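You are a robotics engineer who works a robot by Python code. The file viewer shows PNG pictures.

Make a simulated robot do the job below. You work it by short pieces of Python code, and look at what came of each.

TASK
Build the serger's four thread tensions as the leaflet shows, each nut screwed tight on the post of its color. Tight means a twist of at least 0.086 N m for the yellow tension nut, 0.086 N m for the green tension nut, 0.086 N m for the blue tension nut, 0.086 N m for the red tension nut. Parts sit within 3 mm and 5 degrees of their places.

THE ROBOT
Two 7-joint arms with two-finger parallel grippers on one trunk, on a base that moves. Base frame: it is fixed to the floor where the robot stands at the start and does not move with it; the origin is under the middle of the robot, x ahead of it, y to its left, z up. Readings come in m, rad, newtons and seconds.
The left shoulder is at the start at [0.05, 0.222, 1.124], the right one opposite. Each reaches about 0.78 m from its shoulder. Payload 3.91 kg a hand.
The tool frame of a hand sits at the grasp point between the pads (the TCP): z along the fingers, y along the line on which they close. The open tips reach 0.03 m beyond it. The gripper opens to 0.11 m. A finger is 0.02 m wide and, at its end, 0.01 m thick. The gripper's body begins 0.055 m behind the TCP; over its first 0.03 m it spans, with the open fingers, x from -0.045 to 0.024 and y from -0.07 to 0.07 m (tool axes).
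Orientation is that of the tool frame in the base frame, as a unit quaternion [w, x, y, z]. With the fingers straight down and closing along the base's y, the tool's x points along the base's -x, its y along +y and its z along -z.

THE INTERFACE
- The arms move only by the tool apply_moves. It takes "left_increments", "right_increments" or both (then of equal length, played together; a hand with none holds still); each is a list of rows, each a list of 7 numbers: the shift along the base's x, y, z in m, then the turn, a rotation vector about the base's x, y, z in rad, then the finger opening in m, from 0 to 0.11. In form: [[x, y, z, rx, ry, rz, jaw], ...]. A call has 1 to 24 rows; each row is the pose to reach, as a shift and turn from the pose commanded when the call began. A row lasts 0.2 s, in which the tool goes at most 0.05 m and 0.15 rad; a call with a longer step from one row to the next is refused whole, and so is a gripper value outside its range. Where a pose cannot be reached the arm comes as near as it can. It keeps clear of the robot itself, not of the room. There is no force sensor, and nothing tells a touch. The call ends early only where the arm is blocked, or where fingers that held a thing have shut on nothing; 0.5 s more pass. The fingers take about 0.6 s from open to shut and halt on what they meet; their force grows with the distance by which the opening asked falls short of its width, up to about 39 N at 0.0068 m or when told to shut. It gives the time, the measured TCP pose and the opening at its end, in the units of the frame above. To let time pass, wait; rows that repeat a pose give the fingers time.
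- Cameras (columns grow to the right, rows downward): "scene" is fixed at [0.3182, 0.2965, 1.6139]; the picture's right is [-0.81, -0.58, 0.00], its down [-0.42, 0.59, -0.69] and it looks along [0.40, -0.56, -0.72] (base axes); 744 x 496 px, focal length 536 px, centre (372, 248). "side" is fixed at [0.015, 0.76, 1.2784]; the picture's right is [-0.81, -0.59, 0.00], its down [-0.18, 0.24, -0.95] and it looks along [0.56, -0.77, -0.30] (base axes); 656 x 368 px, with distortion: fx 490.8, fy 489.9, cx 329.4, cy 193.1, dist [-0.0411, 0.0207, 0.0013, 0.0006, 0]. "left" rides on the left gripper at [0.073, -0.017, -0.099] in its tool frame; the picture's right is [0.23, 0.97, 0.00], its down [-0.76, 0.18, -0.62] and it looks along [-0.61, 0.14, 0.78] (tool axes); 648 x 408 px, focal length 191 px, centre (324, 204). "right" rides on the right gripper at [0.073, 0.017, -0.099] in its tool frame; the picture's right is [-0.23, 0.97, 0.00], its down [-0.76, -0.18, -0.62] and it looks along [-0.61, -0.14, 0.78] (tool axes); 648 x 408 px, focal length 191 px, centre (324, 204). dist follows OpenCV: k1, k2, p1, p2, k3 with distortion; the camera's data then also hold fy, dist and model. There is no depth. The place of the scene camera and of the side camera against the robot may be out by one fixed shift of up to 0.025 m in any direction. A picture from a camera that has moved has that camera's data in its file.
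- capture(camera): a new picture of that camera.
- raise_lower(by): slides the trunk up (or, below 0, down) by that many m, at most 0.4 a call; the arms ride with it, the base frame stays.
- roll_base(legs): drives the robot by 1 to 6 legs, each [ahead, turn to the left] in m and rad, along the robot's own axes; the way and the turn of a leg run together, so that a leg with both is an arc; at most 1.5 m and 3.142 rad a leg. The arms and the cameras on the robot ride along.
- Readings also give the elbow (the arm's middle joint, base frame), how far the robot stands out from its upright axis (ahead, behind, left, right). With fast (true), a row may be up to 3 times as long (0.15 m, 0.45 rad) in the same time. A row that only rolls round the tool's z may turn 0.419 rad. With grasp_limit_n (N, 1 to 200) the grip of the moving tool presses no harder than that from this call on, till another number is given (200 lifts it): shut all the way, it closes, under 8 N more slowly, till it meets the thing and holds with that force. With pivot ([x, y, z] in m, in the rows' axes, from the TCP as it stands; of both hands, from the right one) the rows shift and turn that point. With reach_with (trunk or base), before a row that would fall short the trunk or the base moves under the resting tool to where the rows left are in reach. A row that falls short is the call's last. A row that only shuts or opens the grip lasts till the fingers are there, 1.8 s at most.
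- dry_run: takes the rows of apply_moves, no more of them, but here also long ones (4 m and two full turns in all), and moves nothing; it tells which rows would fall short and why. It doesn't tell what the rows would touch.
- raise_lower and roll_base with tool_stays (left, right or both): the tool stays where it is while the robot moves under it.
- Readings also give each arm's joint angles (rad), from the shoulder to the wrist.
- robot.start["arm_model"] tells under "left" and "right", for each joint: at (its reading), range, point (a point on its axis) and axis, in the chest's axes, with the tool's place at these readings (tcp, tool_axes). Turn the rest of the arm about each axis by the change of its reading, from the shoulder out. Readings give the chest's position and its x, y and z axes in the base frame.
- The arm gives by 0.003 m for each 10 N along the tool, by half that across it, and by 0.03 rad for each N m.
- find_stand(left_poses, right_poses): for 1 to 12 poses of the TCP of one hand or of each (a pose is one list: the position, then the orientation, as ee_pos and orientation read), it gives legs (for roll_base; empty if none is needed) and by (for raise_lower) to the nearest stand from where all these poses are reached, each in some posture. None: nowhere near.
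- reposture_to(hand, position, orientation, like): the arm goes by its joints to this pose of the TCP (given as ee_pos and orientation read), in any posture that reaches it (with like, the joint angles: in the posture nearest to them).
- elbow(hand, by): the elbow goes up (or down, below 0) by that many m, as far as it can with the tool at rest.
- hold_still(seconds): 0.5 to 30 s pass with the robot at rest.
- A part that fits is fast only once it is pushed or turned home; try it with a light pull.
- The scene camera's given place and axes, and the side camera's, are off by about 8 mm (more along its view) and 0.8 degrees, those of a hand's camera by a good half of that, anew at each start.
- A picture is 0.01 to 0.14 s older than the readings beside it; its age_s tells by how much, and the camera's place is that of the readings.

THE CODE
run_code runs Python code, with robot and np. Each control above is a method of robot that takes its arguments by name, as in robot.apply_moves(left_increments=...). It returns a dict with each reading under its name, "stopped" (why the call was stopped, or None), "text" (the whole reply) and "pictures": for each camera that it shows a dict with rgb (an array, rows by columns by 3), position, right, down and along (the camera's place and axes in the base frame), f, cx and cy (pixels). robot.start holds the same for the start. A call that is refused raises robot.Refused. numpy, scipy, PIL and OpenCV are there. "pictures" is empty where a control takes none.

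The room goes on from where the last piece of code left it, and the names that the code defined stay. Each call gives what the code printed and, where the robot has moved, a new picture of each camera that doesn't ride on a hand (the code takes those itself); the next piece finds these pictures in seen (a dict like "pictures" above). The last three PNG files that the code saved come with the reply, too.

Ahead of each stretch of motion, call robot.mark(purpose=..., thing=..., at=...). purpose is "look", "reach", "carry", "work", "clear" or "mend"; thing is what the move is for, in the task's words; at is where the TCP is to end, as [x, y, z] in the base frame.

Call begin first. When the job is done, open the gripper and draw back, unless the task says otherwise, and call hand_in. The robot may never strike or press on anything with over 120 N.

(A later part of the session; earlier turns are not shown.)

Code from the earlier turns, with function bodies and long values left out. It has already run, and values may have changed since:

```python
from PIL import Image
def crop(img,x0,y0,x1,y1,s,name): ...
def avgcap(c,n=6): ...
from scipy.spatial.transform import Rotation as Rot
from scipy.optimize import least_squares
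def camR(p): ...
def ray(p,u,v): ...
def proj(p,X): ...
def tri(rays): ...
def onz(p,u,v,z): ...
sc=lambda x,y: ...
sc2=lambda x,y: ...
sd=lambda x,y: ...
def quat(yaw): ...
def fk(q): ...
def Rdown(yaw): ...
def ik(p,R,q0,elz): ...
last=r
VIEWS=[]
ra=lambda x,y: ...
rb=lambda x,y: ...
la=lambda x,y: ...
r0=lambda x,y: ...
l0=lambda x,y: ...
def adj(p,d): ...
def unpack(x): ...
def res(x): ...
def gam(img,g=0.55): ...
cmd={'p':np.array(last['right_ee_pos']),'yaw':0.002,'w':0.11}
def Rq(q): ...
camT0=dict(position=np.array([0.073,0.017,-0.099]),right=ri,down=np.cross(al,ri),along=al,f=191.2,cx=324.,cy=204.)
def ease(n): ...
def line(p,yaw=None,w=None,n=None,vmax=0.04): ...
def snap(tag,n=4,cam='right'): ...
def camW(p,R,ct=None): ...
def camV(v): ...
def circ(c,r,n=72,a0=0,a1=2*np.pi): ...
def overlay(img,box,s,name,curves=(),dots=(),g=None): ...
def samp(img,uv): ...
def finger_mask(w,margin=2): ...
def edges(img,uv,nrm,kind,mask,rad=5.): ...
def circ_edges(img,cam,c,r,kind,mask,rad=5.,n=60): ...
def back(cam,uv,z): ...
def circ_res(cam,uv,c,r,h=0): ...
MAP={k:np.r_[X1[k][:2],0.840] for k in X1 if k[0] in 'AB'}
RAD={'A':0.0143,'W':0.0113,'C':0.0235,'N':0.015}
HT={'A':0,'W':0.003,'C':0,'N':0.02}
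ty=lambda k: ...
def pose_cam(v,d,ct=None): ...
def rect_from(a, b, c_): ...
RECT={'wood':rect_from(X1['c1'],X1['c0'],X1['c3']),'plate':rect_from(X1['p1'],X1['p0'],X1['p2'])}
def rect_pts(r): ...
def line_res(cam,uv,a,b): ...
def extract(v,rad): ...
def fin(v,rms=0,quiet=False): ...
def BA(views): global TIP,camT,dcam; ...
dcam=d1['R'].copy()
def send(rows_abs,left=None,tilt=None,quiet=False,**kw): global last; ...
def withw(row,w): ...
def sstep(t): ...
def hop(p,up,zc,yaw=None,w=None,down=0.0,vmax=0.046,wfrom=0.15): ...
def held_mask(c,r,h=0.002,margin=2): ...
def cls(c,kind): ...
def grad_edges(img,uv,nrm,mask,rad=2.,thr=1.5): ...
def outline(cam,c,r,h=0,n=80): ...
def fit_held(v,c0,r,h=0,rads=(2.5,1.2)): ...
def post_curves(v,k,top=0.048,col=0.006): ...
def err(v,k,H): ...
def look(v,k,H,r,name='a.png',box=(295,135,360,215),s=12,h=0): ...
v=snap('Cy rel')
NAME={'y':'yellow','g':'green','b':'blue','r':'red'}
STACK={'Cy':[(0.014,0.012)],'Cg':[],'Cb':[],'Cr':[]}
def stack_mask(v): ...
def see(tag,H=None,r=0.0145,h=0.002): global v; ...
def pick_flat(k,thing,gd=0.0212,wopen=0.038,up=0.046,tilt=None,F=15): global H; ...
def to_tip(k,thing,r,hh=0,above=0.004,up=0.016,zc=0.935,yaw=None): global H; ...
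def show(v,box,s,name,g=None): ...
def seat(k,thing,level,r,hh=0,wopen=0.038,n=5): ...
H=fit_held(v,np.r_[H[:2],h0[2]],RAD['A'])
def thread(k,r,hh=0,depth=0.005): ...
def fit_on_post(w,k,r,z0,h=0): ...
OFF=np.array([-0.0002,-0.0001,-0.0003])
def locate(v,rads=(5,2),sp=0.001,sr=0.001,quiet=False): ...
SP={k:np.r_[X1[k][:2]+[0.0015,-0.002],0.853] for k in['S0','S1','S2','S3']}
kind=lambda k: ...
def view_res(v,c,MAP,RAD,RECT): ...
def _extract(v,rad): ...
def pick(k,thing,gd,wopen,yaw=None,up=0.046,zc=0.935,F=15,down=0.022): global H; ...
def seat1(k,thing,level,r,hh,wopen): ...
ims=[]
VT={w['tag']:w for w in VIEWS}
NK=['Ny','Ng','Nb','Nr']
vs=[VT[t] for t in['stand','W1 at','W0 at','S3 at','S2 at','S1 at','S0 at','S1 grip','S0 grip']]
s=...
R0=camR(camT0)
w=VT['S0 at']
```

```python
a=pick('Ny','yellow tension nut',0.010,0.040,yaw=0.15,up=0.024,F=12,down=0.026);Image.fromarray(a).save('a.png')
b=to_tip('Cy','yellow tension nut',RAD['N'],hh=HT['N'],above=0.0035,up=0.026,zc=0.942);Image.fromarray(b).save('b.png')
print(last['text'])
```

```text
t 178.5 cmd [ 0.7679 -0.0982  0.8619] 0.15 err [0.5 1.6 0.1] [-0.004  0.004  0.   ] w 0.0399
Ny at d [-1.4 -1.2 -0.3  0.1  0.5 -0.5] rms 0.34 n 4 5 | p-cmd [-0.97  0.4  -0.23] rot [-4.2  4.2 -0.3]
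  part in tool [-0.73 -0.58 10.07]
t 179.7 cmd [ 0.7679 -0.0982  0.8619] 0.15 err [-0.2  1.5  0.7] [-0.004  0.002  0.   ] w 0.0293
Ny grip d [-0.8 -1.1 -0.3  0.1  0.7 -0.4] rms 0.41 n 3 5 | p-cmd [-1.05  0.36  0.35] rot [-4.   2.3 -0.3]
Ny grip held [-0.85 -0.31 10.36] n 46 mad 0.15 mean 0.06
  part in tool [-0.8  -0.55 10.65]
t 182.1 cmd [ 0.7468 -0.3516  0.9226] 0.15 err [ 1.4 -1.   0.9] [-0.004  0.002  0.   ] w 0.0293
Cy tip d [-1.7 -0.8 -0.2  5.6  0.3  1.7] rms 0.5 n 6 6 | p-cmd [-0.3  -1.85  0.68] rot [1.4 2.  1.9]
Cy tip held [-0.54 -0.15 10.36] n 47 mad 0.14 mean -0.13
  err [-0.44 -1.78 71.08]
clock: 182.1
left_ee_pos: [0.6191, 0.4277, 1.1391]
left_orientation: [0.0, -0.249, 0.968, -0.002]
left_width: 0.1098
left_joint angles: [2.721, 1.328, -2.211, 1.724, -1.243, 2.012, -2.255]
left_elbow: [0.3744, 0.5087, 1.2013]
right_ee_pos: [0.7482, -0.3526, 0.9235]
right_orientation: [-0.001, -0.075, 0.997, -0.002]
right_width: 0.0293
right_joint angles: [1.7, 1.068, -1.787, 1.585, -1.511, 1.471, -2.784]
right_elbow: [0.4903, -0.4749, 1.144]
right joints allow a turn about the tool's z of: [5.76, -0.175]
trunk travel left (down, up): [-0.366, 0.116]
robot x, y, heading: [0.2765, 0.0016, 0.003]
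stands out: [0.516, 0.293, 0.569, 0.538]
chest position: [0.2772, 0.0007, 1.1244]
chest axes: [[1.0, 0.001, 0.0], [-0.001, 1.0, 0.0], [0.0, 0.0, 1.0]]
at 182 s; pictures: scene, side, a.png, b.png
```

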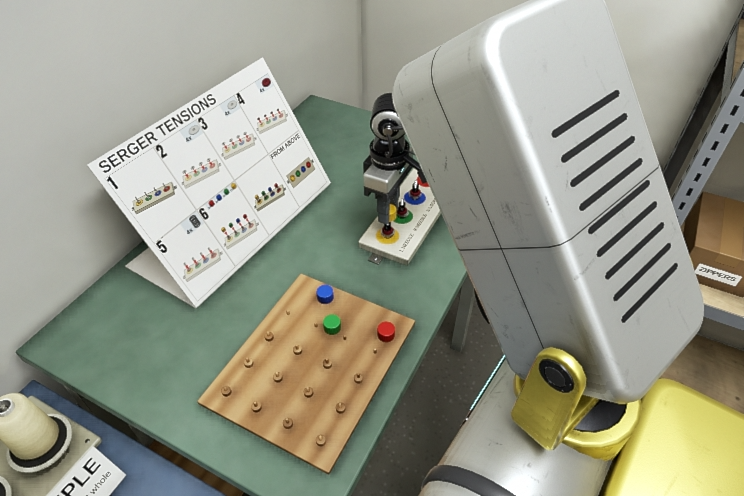

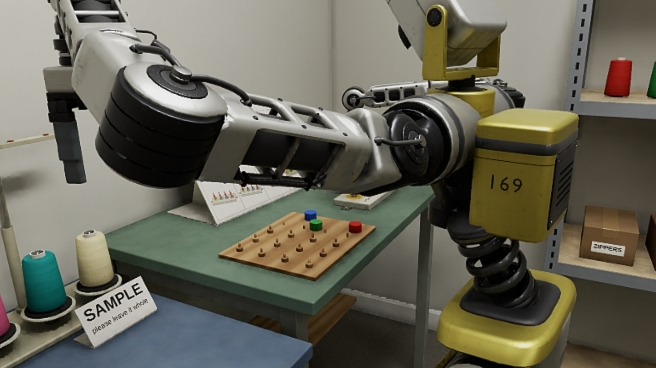

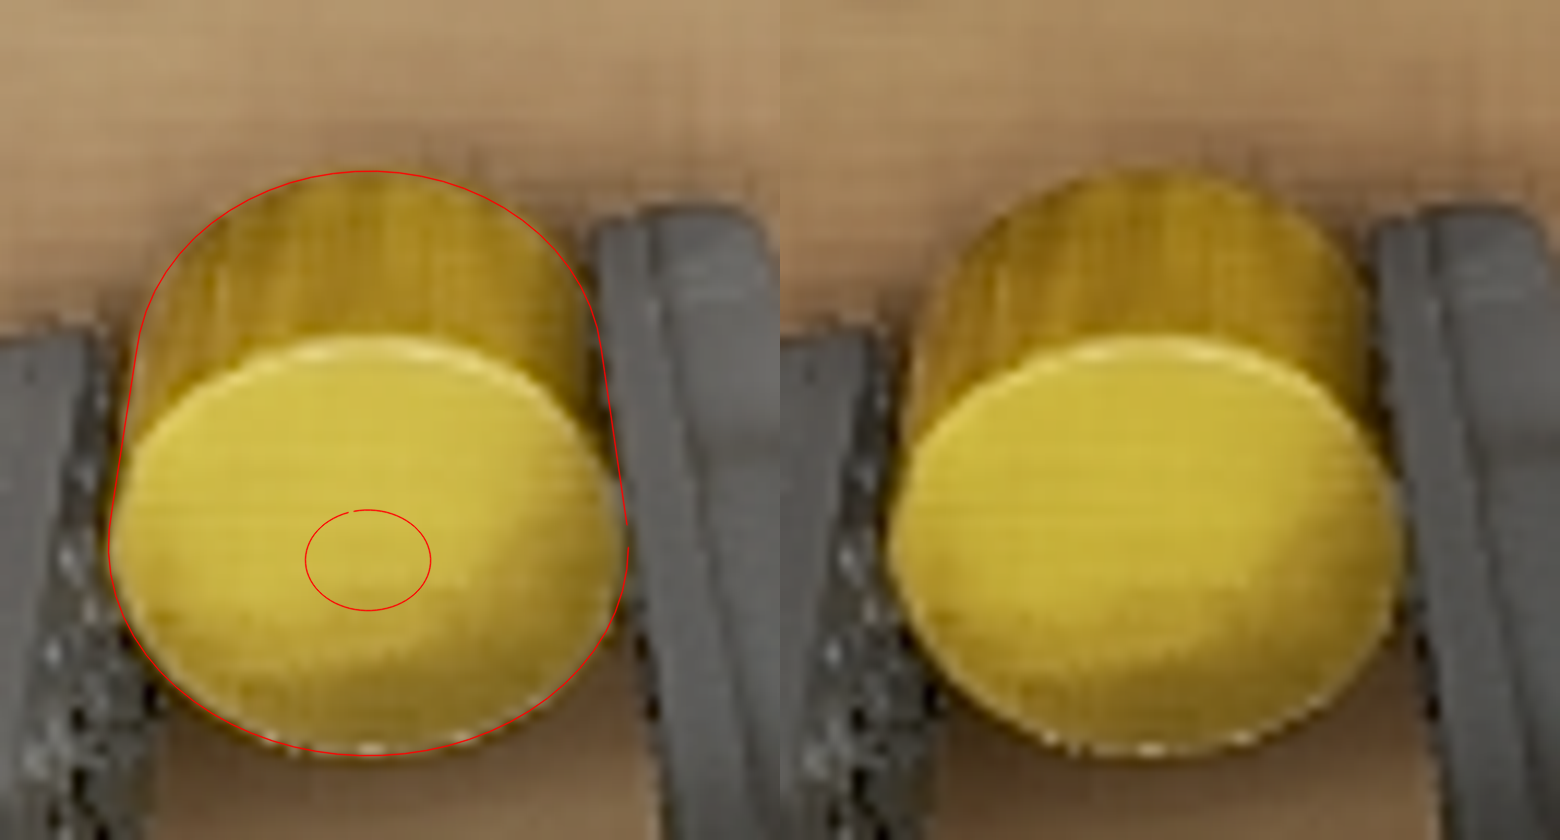

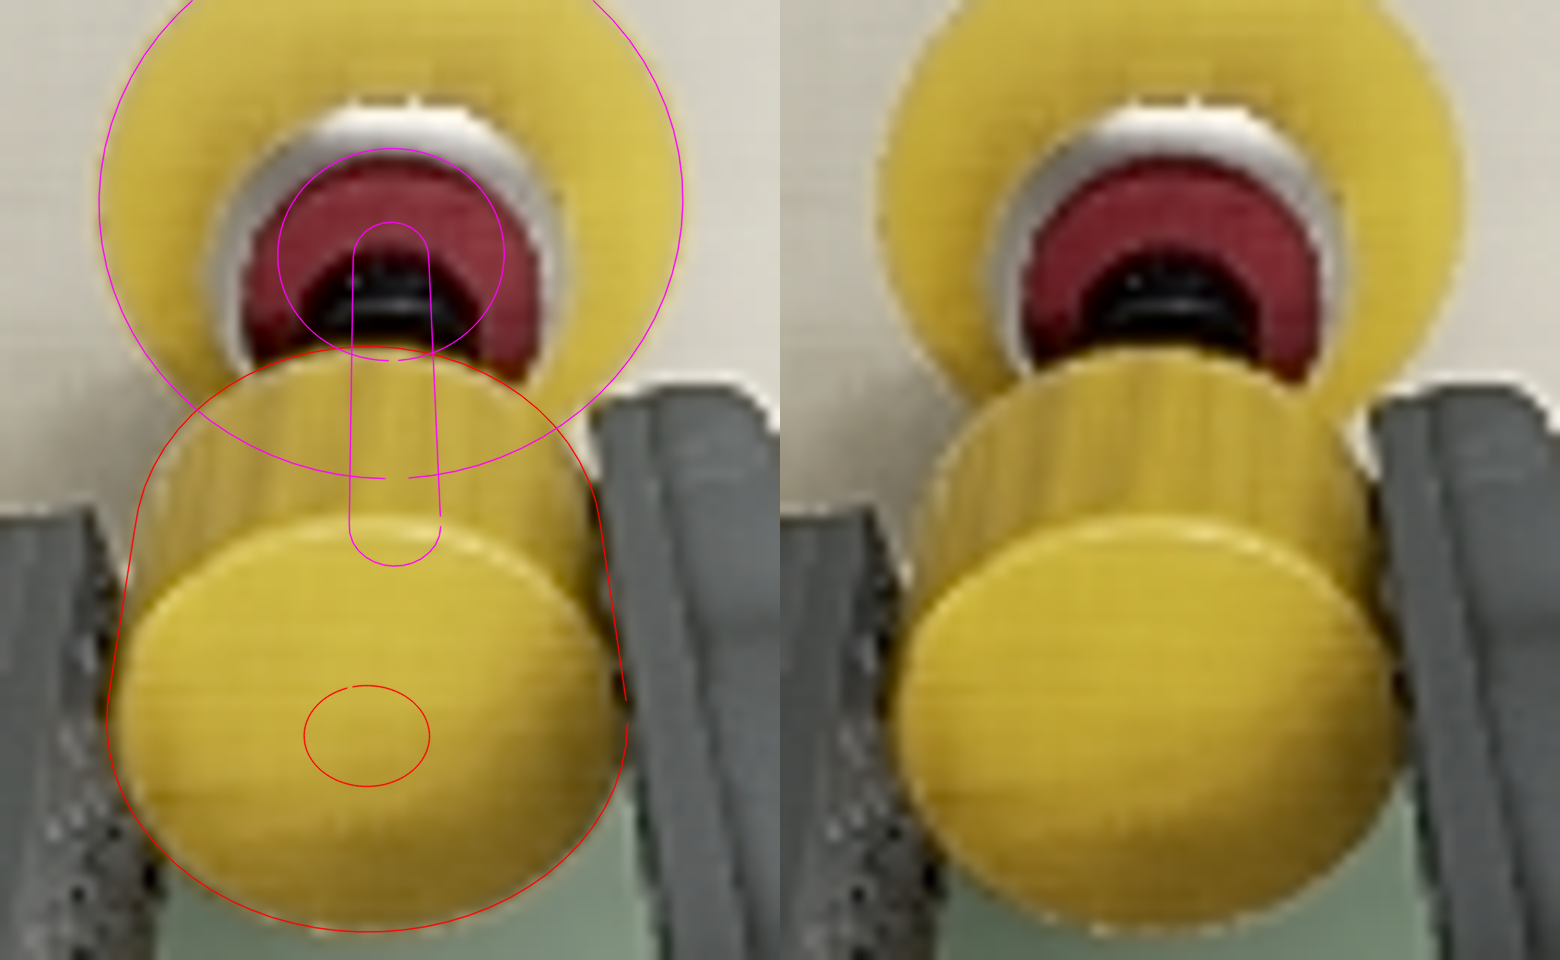

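```python
for k in list(SP): MAP.pop(k)
KEY=[w for w in VIEWS if w['tag'] in('stand','A3 high','A3 low','Cy high','A1 at','A0 at','B3 at','B0 at','W3 at','W0 at','S1 at','S0 at','S2 at','Ny at')]
tips=[w for w in VIEWS if w['tag'].endswith('tip')];KEY+=tips[:4]+tips[-5:]+[w for w in VIEWS if w['tag'].endswith('down')][1:4]
for w in KEY: locate(w,rads=(2,),quiet=True)
old=(dict(MAP),dict(RAD),dict(RECT),dcam.copy())
BA(KEY)
vg=VIEWS[-2];locate(vg,rads=(2,));h1=vg['R'].T@(MAP['Ny']-vg['p']);va=VIEWS[-3];h0=va['R'].T@(MAP['Ny']-va['p']);print(h0,h1)
H=fit_held(v,(h0+h1)/2,RAD['N'],HT['N']);print(err(v,'Cy',H)*1e3)
_=show(v,(0,0,648,300),2,'a.png')
```

```text
stand d [ 0.1 -1.1  0.3  1.1  2.7 -0.4] rms 0.32 n 20 7 | p-cmd [ 0.06 -1.08  0.26] rot [ 1.   0.7 -2.4]
A3 high d [ 1.2 -0.5  0.7 -0.   0.7 -1.1] rms 0.27 n 12 3 | p-cmd [ 0.21 -0.39 -1.22] rot [ 1.9  4.2 -2.7]
A3 low d [ 0.2  0.3 -1.   0.6  0.1  0.6] rms 0.28 n 9 3 | p-cmd [ 0.58  0.15 -0.68] rot [ 2.6  3.7 -1. ]
Cy high d [ 0.4 -0.1  0.7 -0.1 -0.2  0.1] rms 0.12 n 3 3 | p-cmd [0.46 0.14 0.14] rot [-2.2 -8.2 -1.4]
A1 at d [-0.4  0.7 -0.9 -0.   0.1  0.7] rms 0.3 n 7 3 | p-cmd [ 0.49 -0.36  0.15] rot [ 0.1  4.6 -0.8]
A0 at d [ 0.1  0.4 -0.  -0.7 -0.7  0.2] rms 0.32 n 8 3 | p-cmd [ 0.07  0.36 -0.31] rot [-0.6  3.7 -1.3]
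B3 at d [-0.4  0.1 -1.4  0.5 -1.5  0.5] rms 0.34 n 5 3 | p-cmd [ 0.23  0.64 -0.58] rot [ 1.5  0.3 -1.1]
B0 at d [ 0.3  0.1  0.3 -0.4  1.4  2.1] rms 0.33 n 7 3 | p-cmd [-0.21 -1.11 -0.76] rot [0.6 3.1 0.6]
W3 at d [ 0.5 -0.6 -0.6 -0.3  0.5 -0.1] rms 0.24 n 4 2 | p-cmd [-0.04  0.13  0.22] rot [ 0.5 -2.3 -1.7]
W0 at d [-1.  -0.2  0.2  1.2 -0.3 -0.6] rms 0.2 n 3 3 | p-cmd [ 0.01 -0.61 -0.28] rot [-1.5 -1.1 -1.2]
S2 at d [-0.6  0.2  0.3 -0.9  0.6 -0.4] rms 0.2 n 2 3 | p-cmd [ 0.45 -0.22 -0.29] rot [ 1.  -0.2 -3.4]
S1 at d [ 0.7 -0.4 -0.4  0.1 -1.4 -0.3] rms 0.23 n 4 3 | p-cmd [ 0.35  0.8  -0.37] rot [ 0.9  0.5 -3.3]
S0 at d [0.4 0.2 0.5 0.1 0.1 0.8] rms 0.29 n 4 3 | p-cmd [ 0.12 -0.12 -0.65] rot [-0.7 -1.7 -4.7]
Ny at d [-1.1 -1.4 -0.2 -0.6  2.5 -1.5] rms 0.3 n 4 4 | p-cmd [-0.6   0.17 -0.16] rot [-4.9  6.2 -1.3]
Cy tip d [-0.8 -0.1  0.8  0.   0.   0.5] rms 0.13 n 3 3 | p-cmd [0.46 0.18 0.01] rot [-2.9 -5.2 -1.1]
Cg tip d [-0.   1.2 -1.1 -0.5 -0.   0.5] rms 0.15 n 4 3 | p-cmd [ 0.14 -0.27 -0.71] rot [-0.4  4.4 -1.1]
Cb tip d [ 0.   0.4 -0.  -0.4 -0.   0.4] rms 0.16 n 3 3 | p-cmd [0.17 0.2  0.49] rot [-0.2  4.4 -1.2]
Cr tip d [-1.   0.2 -0.5 -0.3  0.2  0.2] rms 0.16 n 2 3 | p-cmd [ 0.3  -0.32  0.28] rot [-0.1  4.6 -1.4]
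Cy tip d [ 0.   0.6  0.6 -0.3 -0.1 -2.3] rms 0.16 n 3 3 | p-cmd [0.11 0.19 0.01] rot [ 2.4  1.  -3.4]
Cg tip d [ 0.2  0.5  0.4  0.2 -0.1 -1.1] rms 0.14 n 3 4 | p-cmd [-0.15 -0.71  0.14] rot [ 2.  -0.9 -4. ]
Cb tip d [ 0.6  0.1 -0.   0.2 -0.  -0.2] rms 0.15 n 3 3 | p-cmd [-0.23  0.13 -0.87] rot [ 0.2 -0.  -3.9]
Cr tip d [-0.5  0.4 -0.  -0.5  0.3  0.6] rms 0.15 n 2 3 | p-cmd [-0.29 -0.75 -1.01] rot [ 0.5 -2.3 -5. ]
Cy tip d [-1.2 -0.5 -0.3  3.2  0.5  0.6] rms 0.26 n 6 6 | p-cmd [ 0.2  -1.54  0.55] rot [-0.9  2.2  0.8]
Cg down d [ 0.8 -1.4  0.5 -0.4 -0.1 -0.1] rms 0.17 n 3 2 | p-cmd [ 0.23  0.21 -0.04] rot [-0.3  4.3 -1.6]
Cb down d [ 0.3  0.6  0.9 -0.7  0.  -0.1] rms 0.17 n 3 2 | p-cmd [ 0.75 -0.03  0.32] rot [-0.5  4.5 -1.6]
Cr down d [ 0.5 -0.5 -0.3 -0.5  0.4  0. ] rms 0.17 n 2 3 | p-cmd [-0.48  0.26 -0.39] rot [ 0.5  2.1 -1.5]
dcam [-0.0002 -0.0043  0.0004 -0.0042 -0.0079 -0.0049] tip 0.025495957144795835 0.009409828398978637 off [ 0.0001 -0.0001 -0.0002] 
RAD {'A': 0.01407, 'W': 0.01151, 'C': 0.02377, 'N': 0.01488, 'S': 0.0067} 
 {'wood': array([ 0.6912, -0.0493,  0.8318,  0.1409,  0.2385,  0.2991]), 'plate': array([ 0.7521, -0.4509,  0.84  ,  0.1384,  0.1093,  0.2794])}
A0 [0.761  0.0775 0.843 ]; A1 [0.7038 0.0693 0.843 ]; A2 [0.6466 0.0612 0.843 ]; A3 [0.5893 0.053  0.843 ]; B0 [0.7691 0.0203 0.843 ]; B1 [0.7119 0.0121 0.843 ]; B2 [0.6546 0.004  0.843 ]; B3 [ 0.5972 -0.0041  0.843 ]; W0 [ 0.7771 -0.0376  0.8449]; W1 [ 0.7196 -0.0455  0.8449]; W2 [ 0.6625 -0.0535  0.8449]; W3 [ 0.6051 -0.0618  0.8449]; Cb [ 0.7656 -0.4821  0.8426]; Cg [ 0.7565 -0.4168  0.8426]; Cr [ 0.7747 -0.5474  0.8426]; Cy [ 0.7474 -0.3516  0.8426]; Nb [ 0.7546 -0.1615  0.8517]; Ng [ 0.7028 -0.1165  0.8517]; Nr [ 0.6181 -0.1582  0.8517]; Ny [ 0.7681 -0.0985  0.8517]; Ny grip d [-0.5 -1.4 -0.3 -0.6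  0.7 -0.8] rms 0.48 n 3 5 | p-cmd [-0.75  0.1   0.41] rot [-4.7  2.4 -0.6]
[-0.0008 -0.0006  0.01  ] [-0.0009 -0.0005  0.0106]
Cy tip held [-0.46 -0.1  10.33] n 47 mad 0.12 mean -0.04
[ 0.0057 -1.573  70.2053]
at 182 s; pictures: a.png
```

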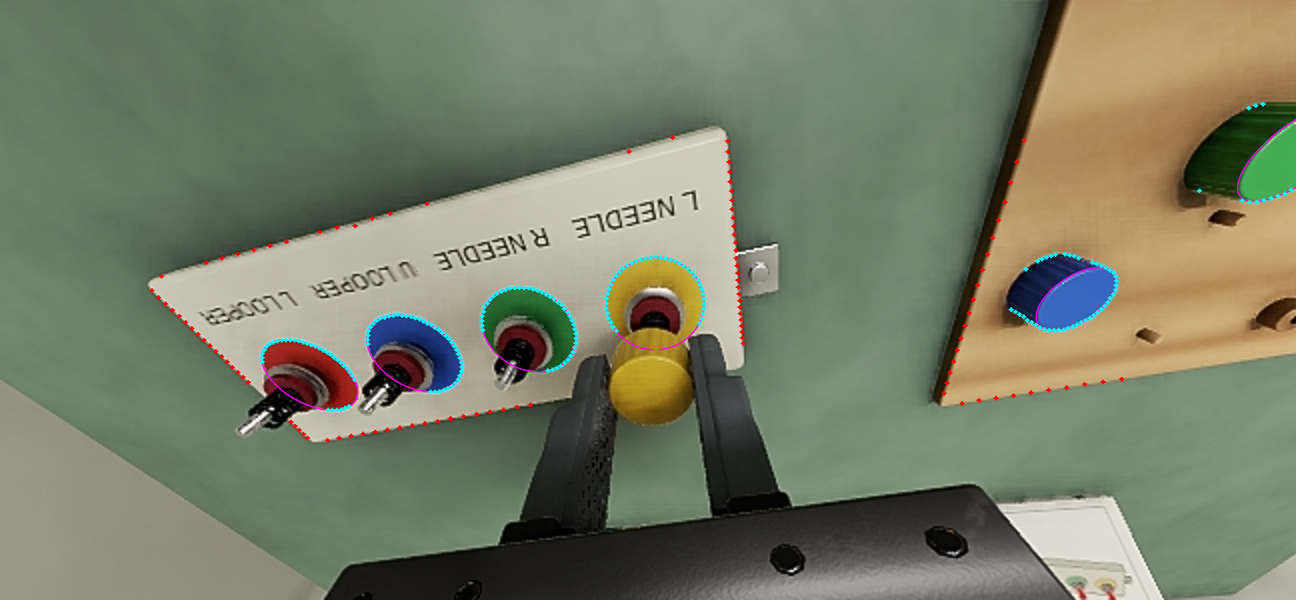

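```python
cs=[]
for k in['Cg','Cb','Cr']:
    c=MAP[k];cs+=[(proj(v['cam'],circ(c+[0,0,0.047],0.003)),(255,0,255)),(proj(v['cam'],circ(c+[0,0,0.0345],0.0067)),(0,255,255)),(proj(v['cam'],circ(c+[0,0,0.0165],0.0116)),(0,255,0))]
a=overlay(v['rgb'],(110,155,295,225),8,None,curves=cs,g=0.7);b=overlay(v['rgb'],(110,155,295,225),8,None,g=0.7)
Image.fromarray(np.vstack([a,b])).save('a.png')
```

```text
at 182 s; pictures: a.png
```

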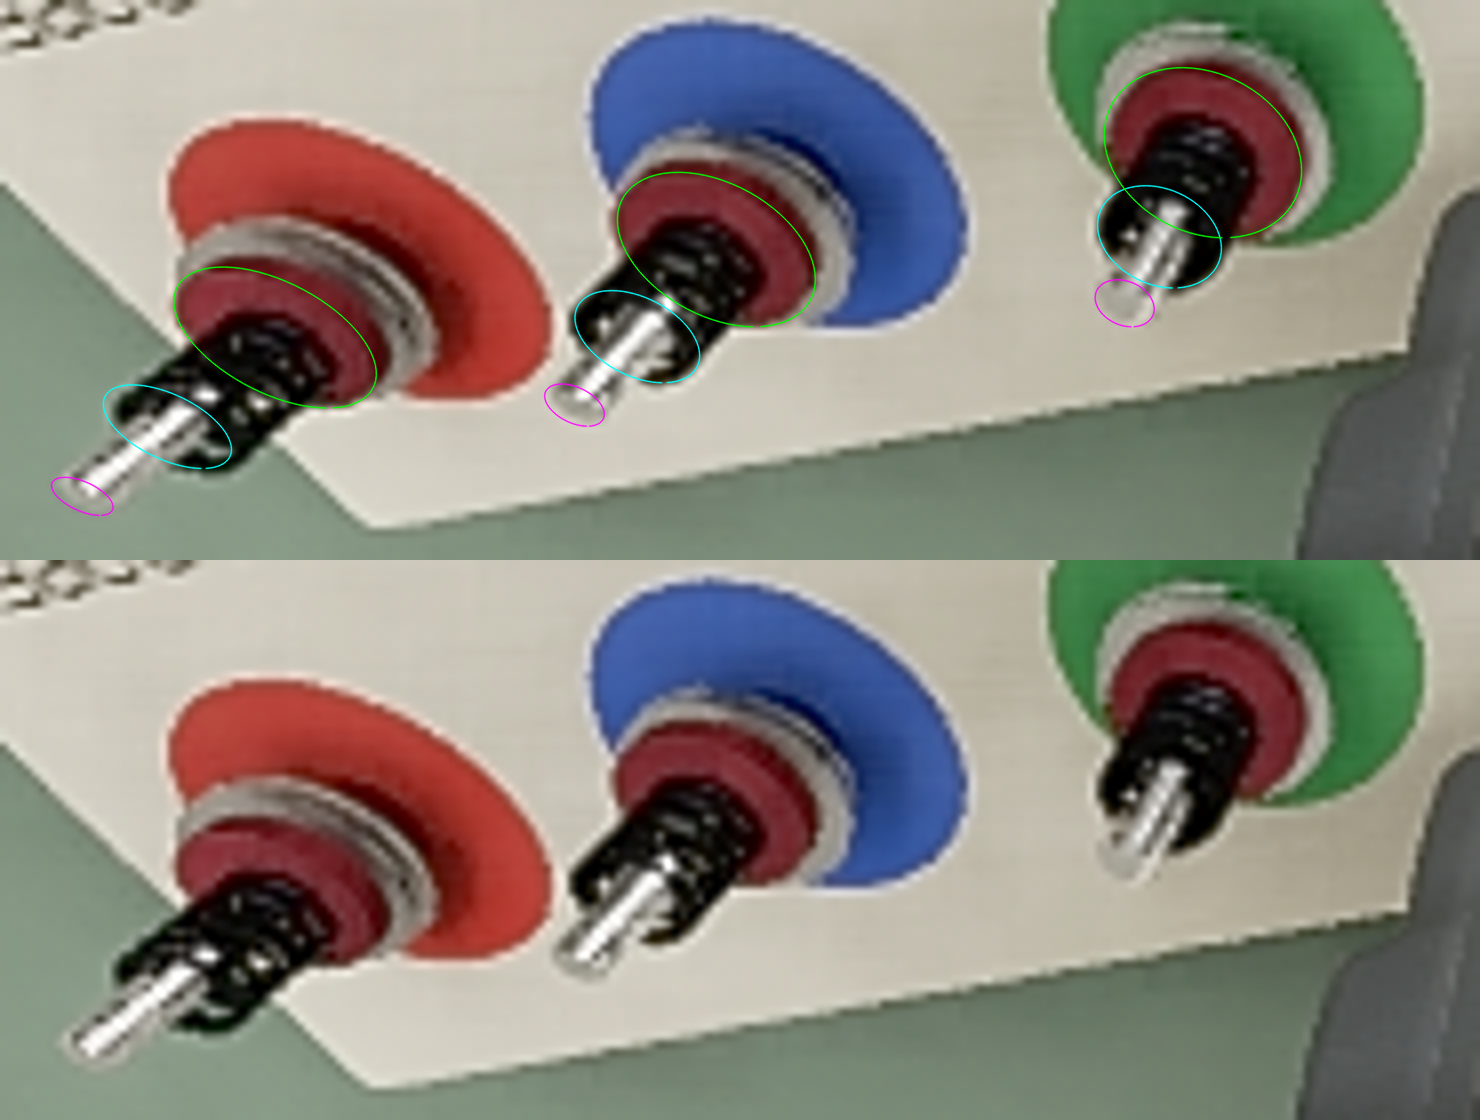

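```python
TOP=0.0463;NH=0.0198;OFF=np.array([0.0,-0.0002,-0.0001])
_extract2=extract
def extract(v,rad):
    _extract2(v,rad)
    if v['cmd']['p'][1]<-0.3:
        v['E']={k:e for k,e in v['E'].items() if k[0]=='C'};v['L']={k:e for k,e in v['L'].items() if k[0]=='plate'}
def yawerr(w):
    Rc=Rdown(w['cmd']['yaw']).T
    a=Rot.from_matrix(camR(w)@R0.T@Rc).as_rotvec()[2];b=Rot.from_matrix(w['R']@Rc).as_rotvec()[2];c=Rot.from_matrix(fk(np.array(w['last']['right_joint angles']))[1]@Rc).as_rotvec()[2]+0.0015
    return np.array([a,b,c])
def nutsee(k,tag):
    see(k+' '+tag,H,RAD['N']+.001,HT['N']+.003);h=fit_held(v,H,RAD['N'],HT['N']);e=err(v,k,H)
    print('  >> nut xy,top level',(e*1e3).round(2),'pushed back mm',round((v['p'][2]-cmd['p'][2]-OFF[2])*1e3,2),'slid in grip mm',round((H[0]-h[0])*1.6e3,2),'yaw lag mrad',(yawerr(v)*1e3).round(1))
    return e
locate(v,rads=(2,));H[1]=-0.0002;e=err(v,'Cy',H);print(e*1e3)
e=e-0.25*(v['p']-cmd['p']-OFF);tgt=cmd['p']-e+[0,0,0.0625];z0=cmd['p'][2]
send([np.r_[tgt[:2],z0+(tgt[2]-z0)*f,cmd['yaw'],0] for f in[.08,.3,.6,.85,1]],quiet=True)
nutsee('Cy','on');_=look(v,'Cy',H,RAD['N'],'b.png',h=HT['N'])
```

```text
Cy tip d [-1.1 -0.3 -0.9  0.3 -0.  -0.2] rms 0.3 n 4 4 | p-cmd [ 0.3  -1.31  0.01] rot [-3.8  1.6  0. ]
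[ 0.1329 -1.4685 69.6632]
t 183.4 cmd [ 0.7467 -0.3504  0.9155] 0.15 err [-0.7 -1.1 -0.6] [-0.004  0.004  0.   ] w 0.0293
Cy on d [ 0.2 -0.4  0.6  0.7  0.  -0.2] rms 0.24 n 4 4 | p-cmd [-0.54 -1.51  0.04] rot [-3.6  3.7 -0.1]
Cy on held [-0.47 -0.2  10.33] n 47 mad 0.12 mean -0.02
  >> nut xy,top level [-0.79 -0.48 62.55] pushed back mm 0.14 slid in grip mm 0.0 yaw lag mrad [ 1.  -0.1  1.7]
at 183 s; pictures: scene, side, b.png
```

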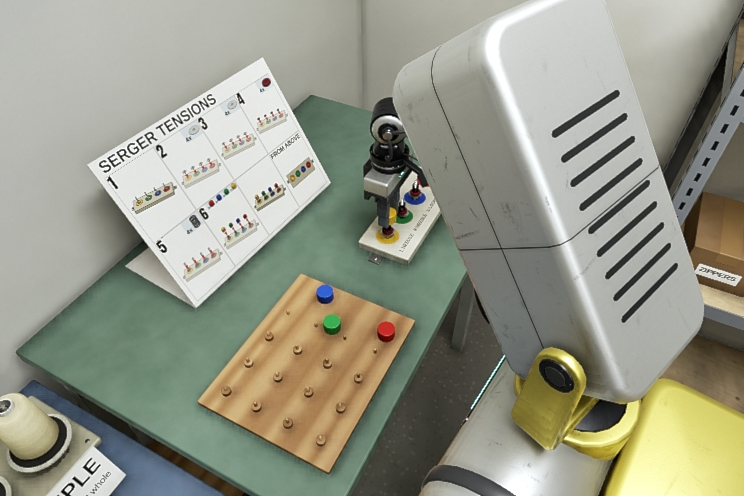

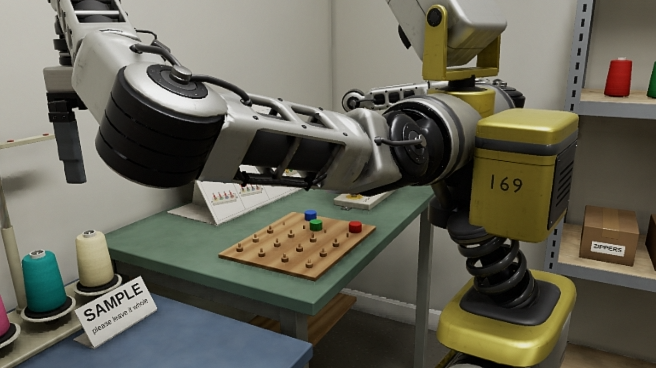

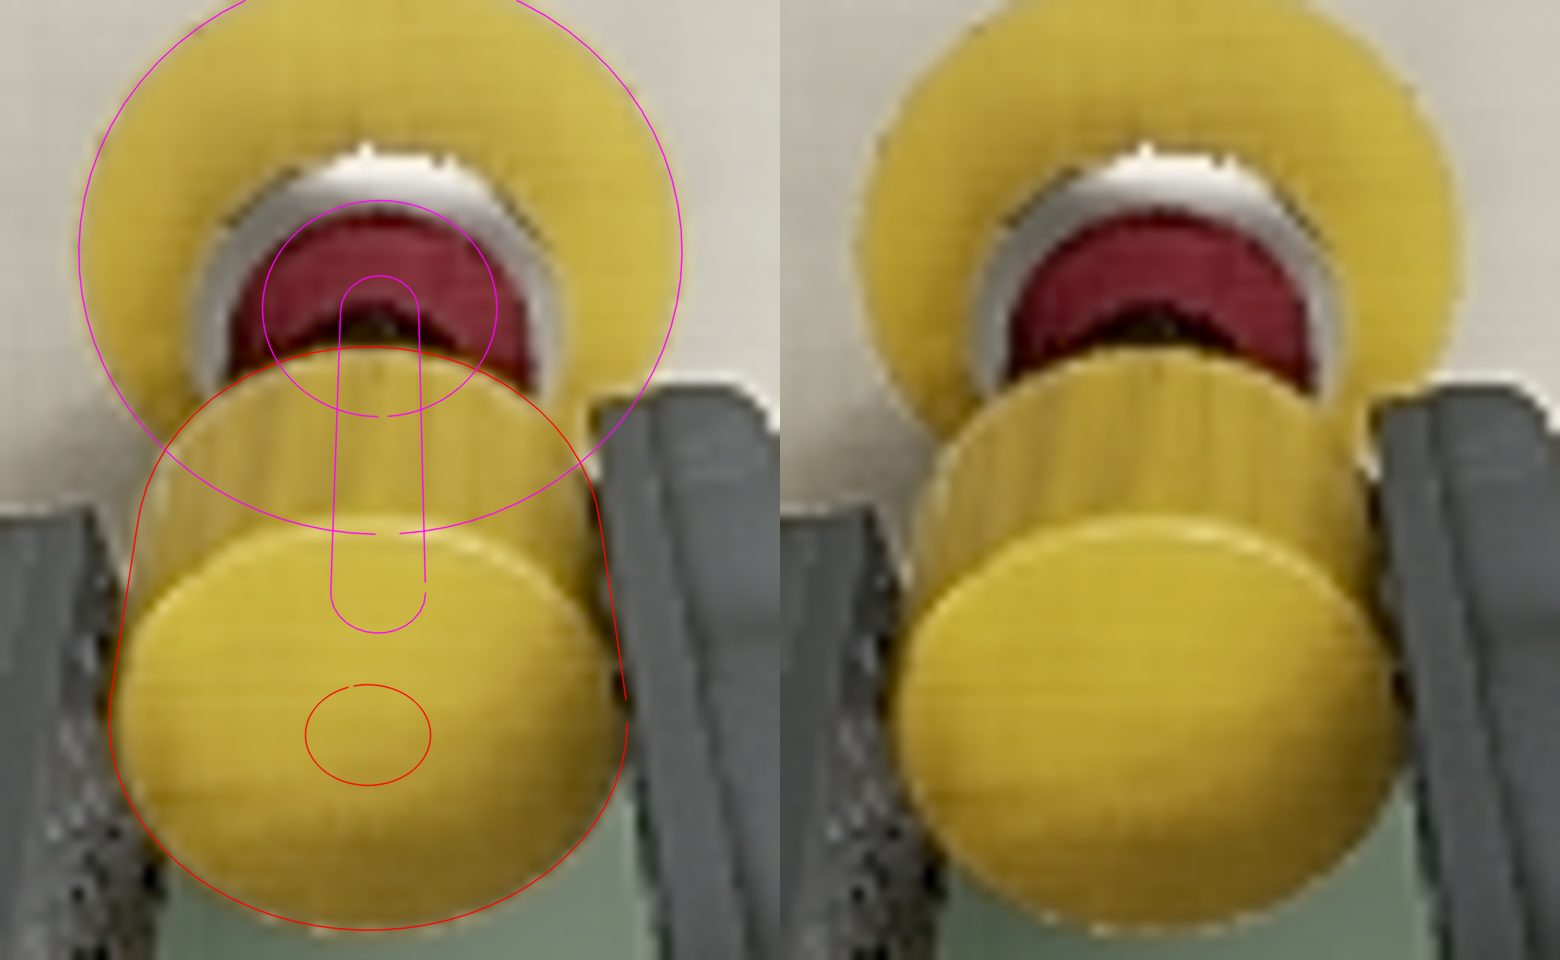

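```python
e=err(v,'Cy',H);send(line(cmd['p']-e*[.7,.7,1]+[0,0,0.0575],n=3),quiet=True)
nutsee('Cy','on2');_=look(v,'Cy',H,RAD['N'],'b.png',h=HT['N'])
```

```text
t 184.2 cmd [ 0.7473 -0.35    0.9104] 0.15 err [-0.2 -1.5  1.9] [-0.004  0.004  0.   ] w 0.0293
Cy on2 d [-0.2 -0.  -0.7  0.6  0.  -0.6] rms 0.25 n 4 4 | p-cmd [-0.43 -1.46  1.22] rot [-3.7  3.7 -0.4]
Cy on2 held [-0.44 -0.25 10.33] n 47 mad 0.12 mean 0.01
  >> nut xy,top level [-0.12 -0.09 58.68] pushed back mm 1.32 slid in grip mm -0.03 yaw lag mrad [-0.8 -0.4  0.2]
at 184 s; pictures: scene, side, b.png
```

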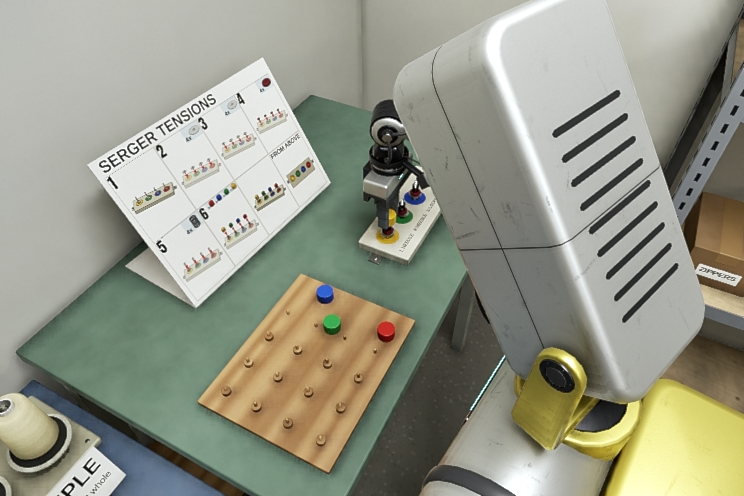

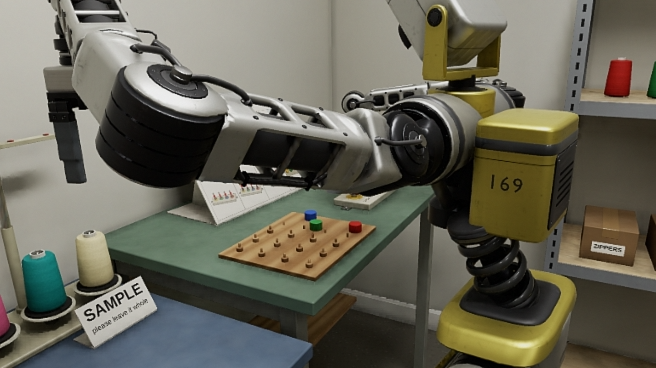

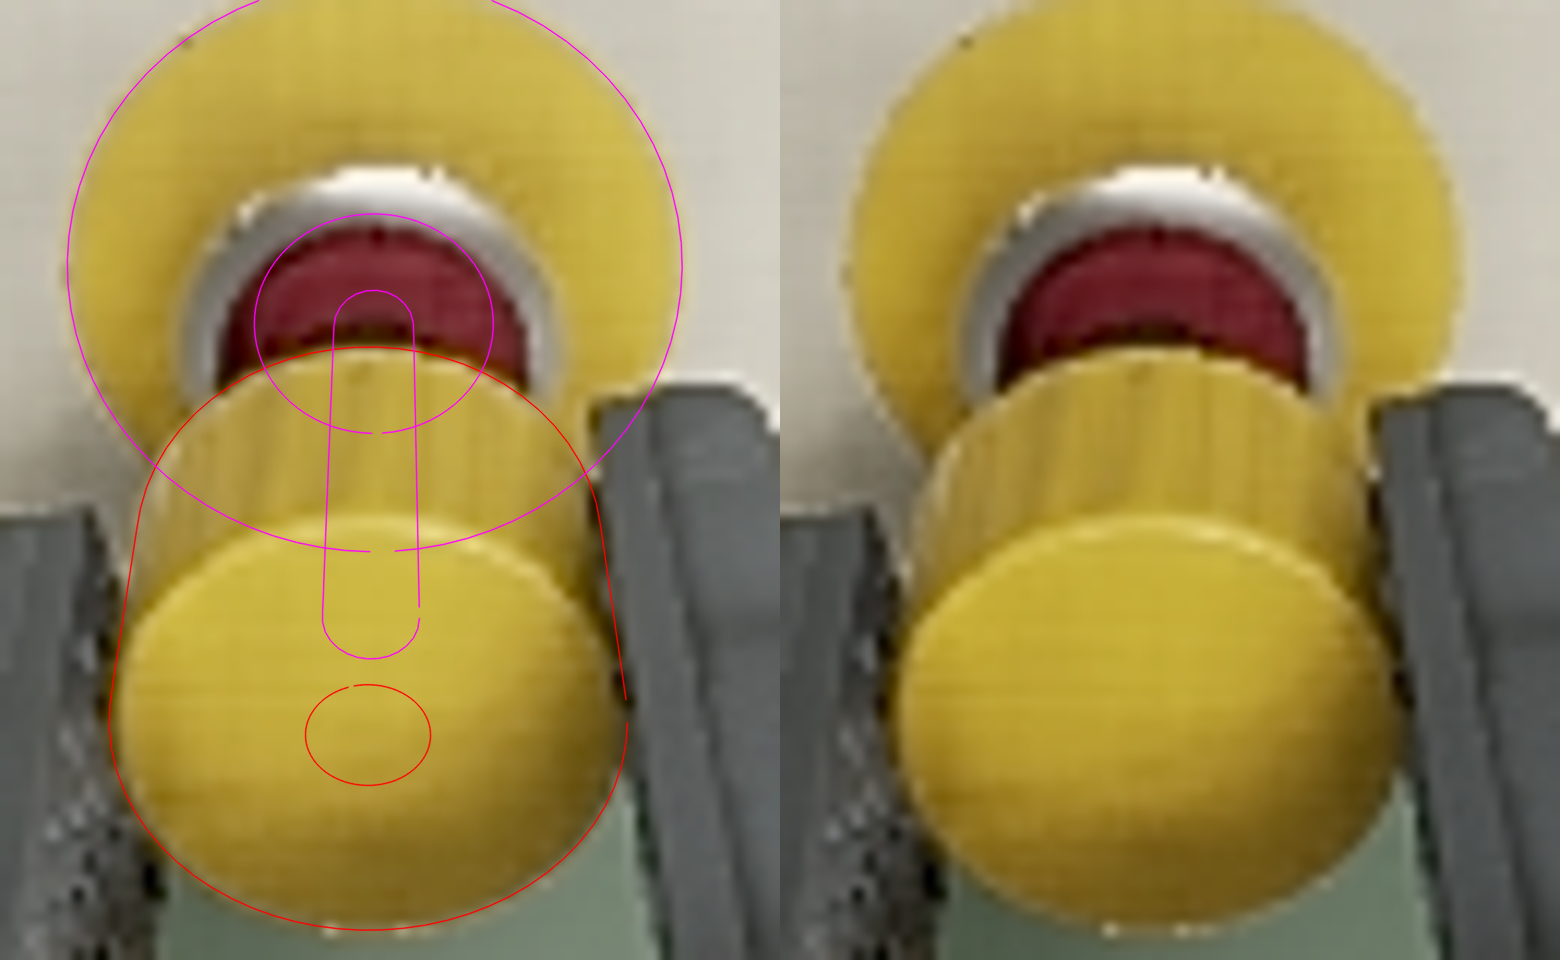

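```python
def turn(k,dyaw,dz,off1,step=0.38,w=None):
    n=int(np.ceil(abs(dyaw)/step))+1;wt=np.ones(n);wt[0]=wt[-1]=.5;fr=np.cumsum(wt)/wt.sum()
    y0=cmd['yaw'];off0=(MAP[k]-Rdown(y0)@H-cmd['p'])[:2];rows=[]
    for f in fr:
        y=y0+dyaw*f;xy=(MAP[k]-Rdown(y)@H)[:2]-(off0+(np.array(off1)-off0)*min(1,abs(dyaw*f)/1.2))
        rows.append(np.r_[xy,cmd['p'][2]+dz*f,y,cmd['w'] if w is None else w])
    try: send(rows)
    except robot.Refused as ex:
        print('refused:',ex);send(rows,fast=True)
robot.mark(purpose="work",thing="screw the yellow tension nut tight",at=[0.7473,-0.351,0.906])
turn('Cy',-1.9,-0.001,[-0.0001,-0.0003])
nutsee('Cy','t1');_=look(v,'Cy',H,RAD['N'],'b.png',h=HT['N'])
```

```text
t 185.8 cmd [ 0.7478 -0.3509  0.9094] -1.75 err [-1.1 -1.1  2.5] [-0.001  0.002  0.005] w 0.0293 q [1.684, 1.065, -1.808, 1.583, -1.517, 1.435, -0.887] cz 1.1264
Cy t1 d [ 0.7  1.  -1.1  0.  -0.  -0.3] rms 0.18 n 1 3 | p-cmd [-0.37 -0.17  1.38] rot [-1.3  1.5  4.8]
Cy t1 held [-0.49 -0.23 10.33] n 47 mad 0.15 mean 0.05
  >> nut xy,top level [-0.28  0.12 57.85] pushed back mm 1.48 slid in grip mm 0.04 yaw lag mrad [3.7 4.8 4.7]
at 186 s; pictures: scene, side, b.png
```

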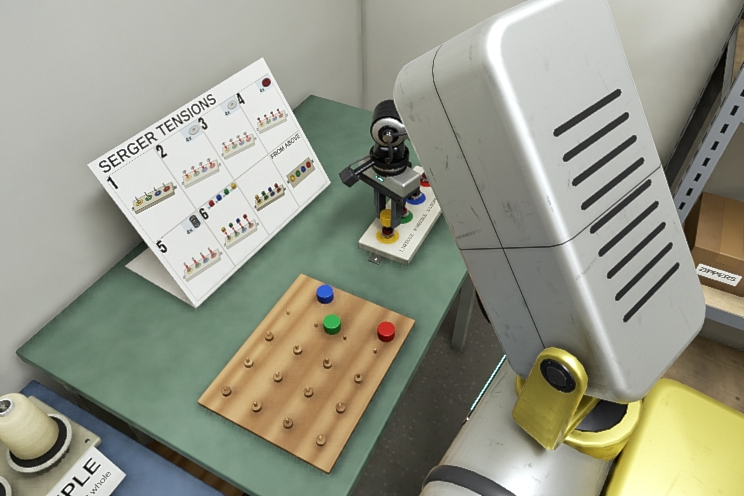

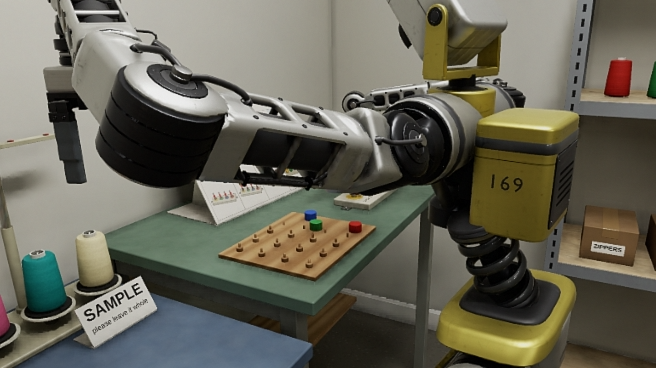

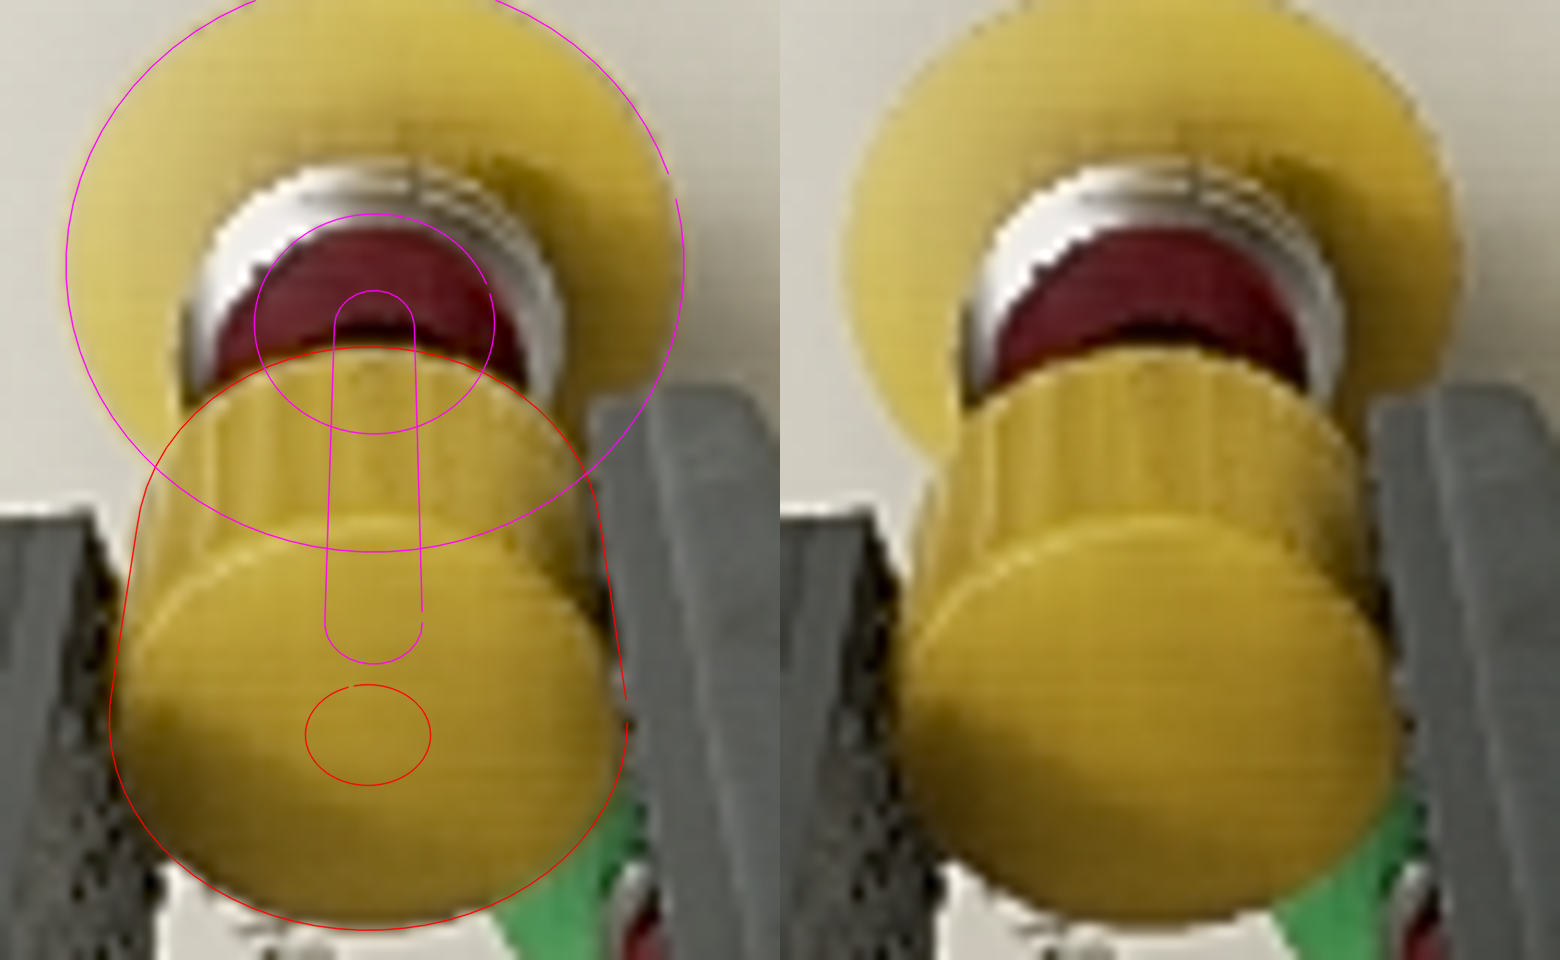

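```python
turn('Cy',-1.85,-0.0007,[-0.0002,-0.0002]);nutsee('Cy','t2');a=overlay(v['rgb'],(295,135,360,215),12,None,g=0.8)
turn('Cy',-1.9,-0.0007,[-0.0002,-0.0006]);nutsee('Cy','t3');b=overlay(v['rgb'],(295,135,360,215),12,None,g=0.8)
Image.fromarray(np.hstack([a,b])).save('b.png');_=show(v,(100,0,648,300),2,'a.png')
```

```text
t 187.3 cmd [ 0.748  -0.3518  0.9087] -3.6 err [-1.5  1.7  2.3] [0.001 0.004 0.004] w 0.0293 q [1.703, 1.063, -1.834, 1.583, -1.504, 1.424, 0.96] cz 1.126
Cy t2 d [ 1.6 -2.  -0.1  0.1 -0.2  0.5] rms 0.34 n 3 3 | p-cmd [ 0.18 -0.32  2.19] rot [1.  3.7 4.9]
Cy t2 held [-0.82 -0.26 10.33] n 46 mad 0.2 mean 0.18
  >> nut xy,top level [ 0.34 -0.11 57.96] pushed back mm 2.29 slid in grip mm 0.57 yaw lag mrad [6.1 4.9 6.2]
t 188.8 cmd [ 0.7472 -0.3512  0.908 ] -5.5 err [-0.3  1.1  2.6] [-0.003  0.001  0.001] w 0.0292 q [1.723, 1.058, -1.869, 1.583, -1.497, 1.407, 2.866] cz 1.1276
Cy t3 d [ 0.2 -1.8 -0.3 -0.   0.2  1.1] rms 0.27 n 4 4 | p-cmd [-0.05 -0.7   2.27] rot [-2.7  1.3  1.9]
Cy t3 held [-0.82 -0.21 10.33] n 46 mad 0.15 mean 0.09
  >> nut xy,top level [ 0.14 -0.13 57.33] pushed back mm 2.37 slid in grip mm 0.56 yaw lag mrad [2.6 1.9 1.6]
at 189 s; pictures: scene, side, b.png, a.png
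```

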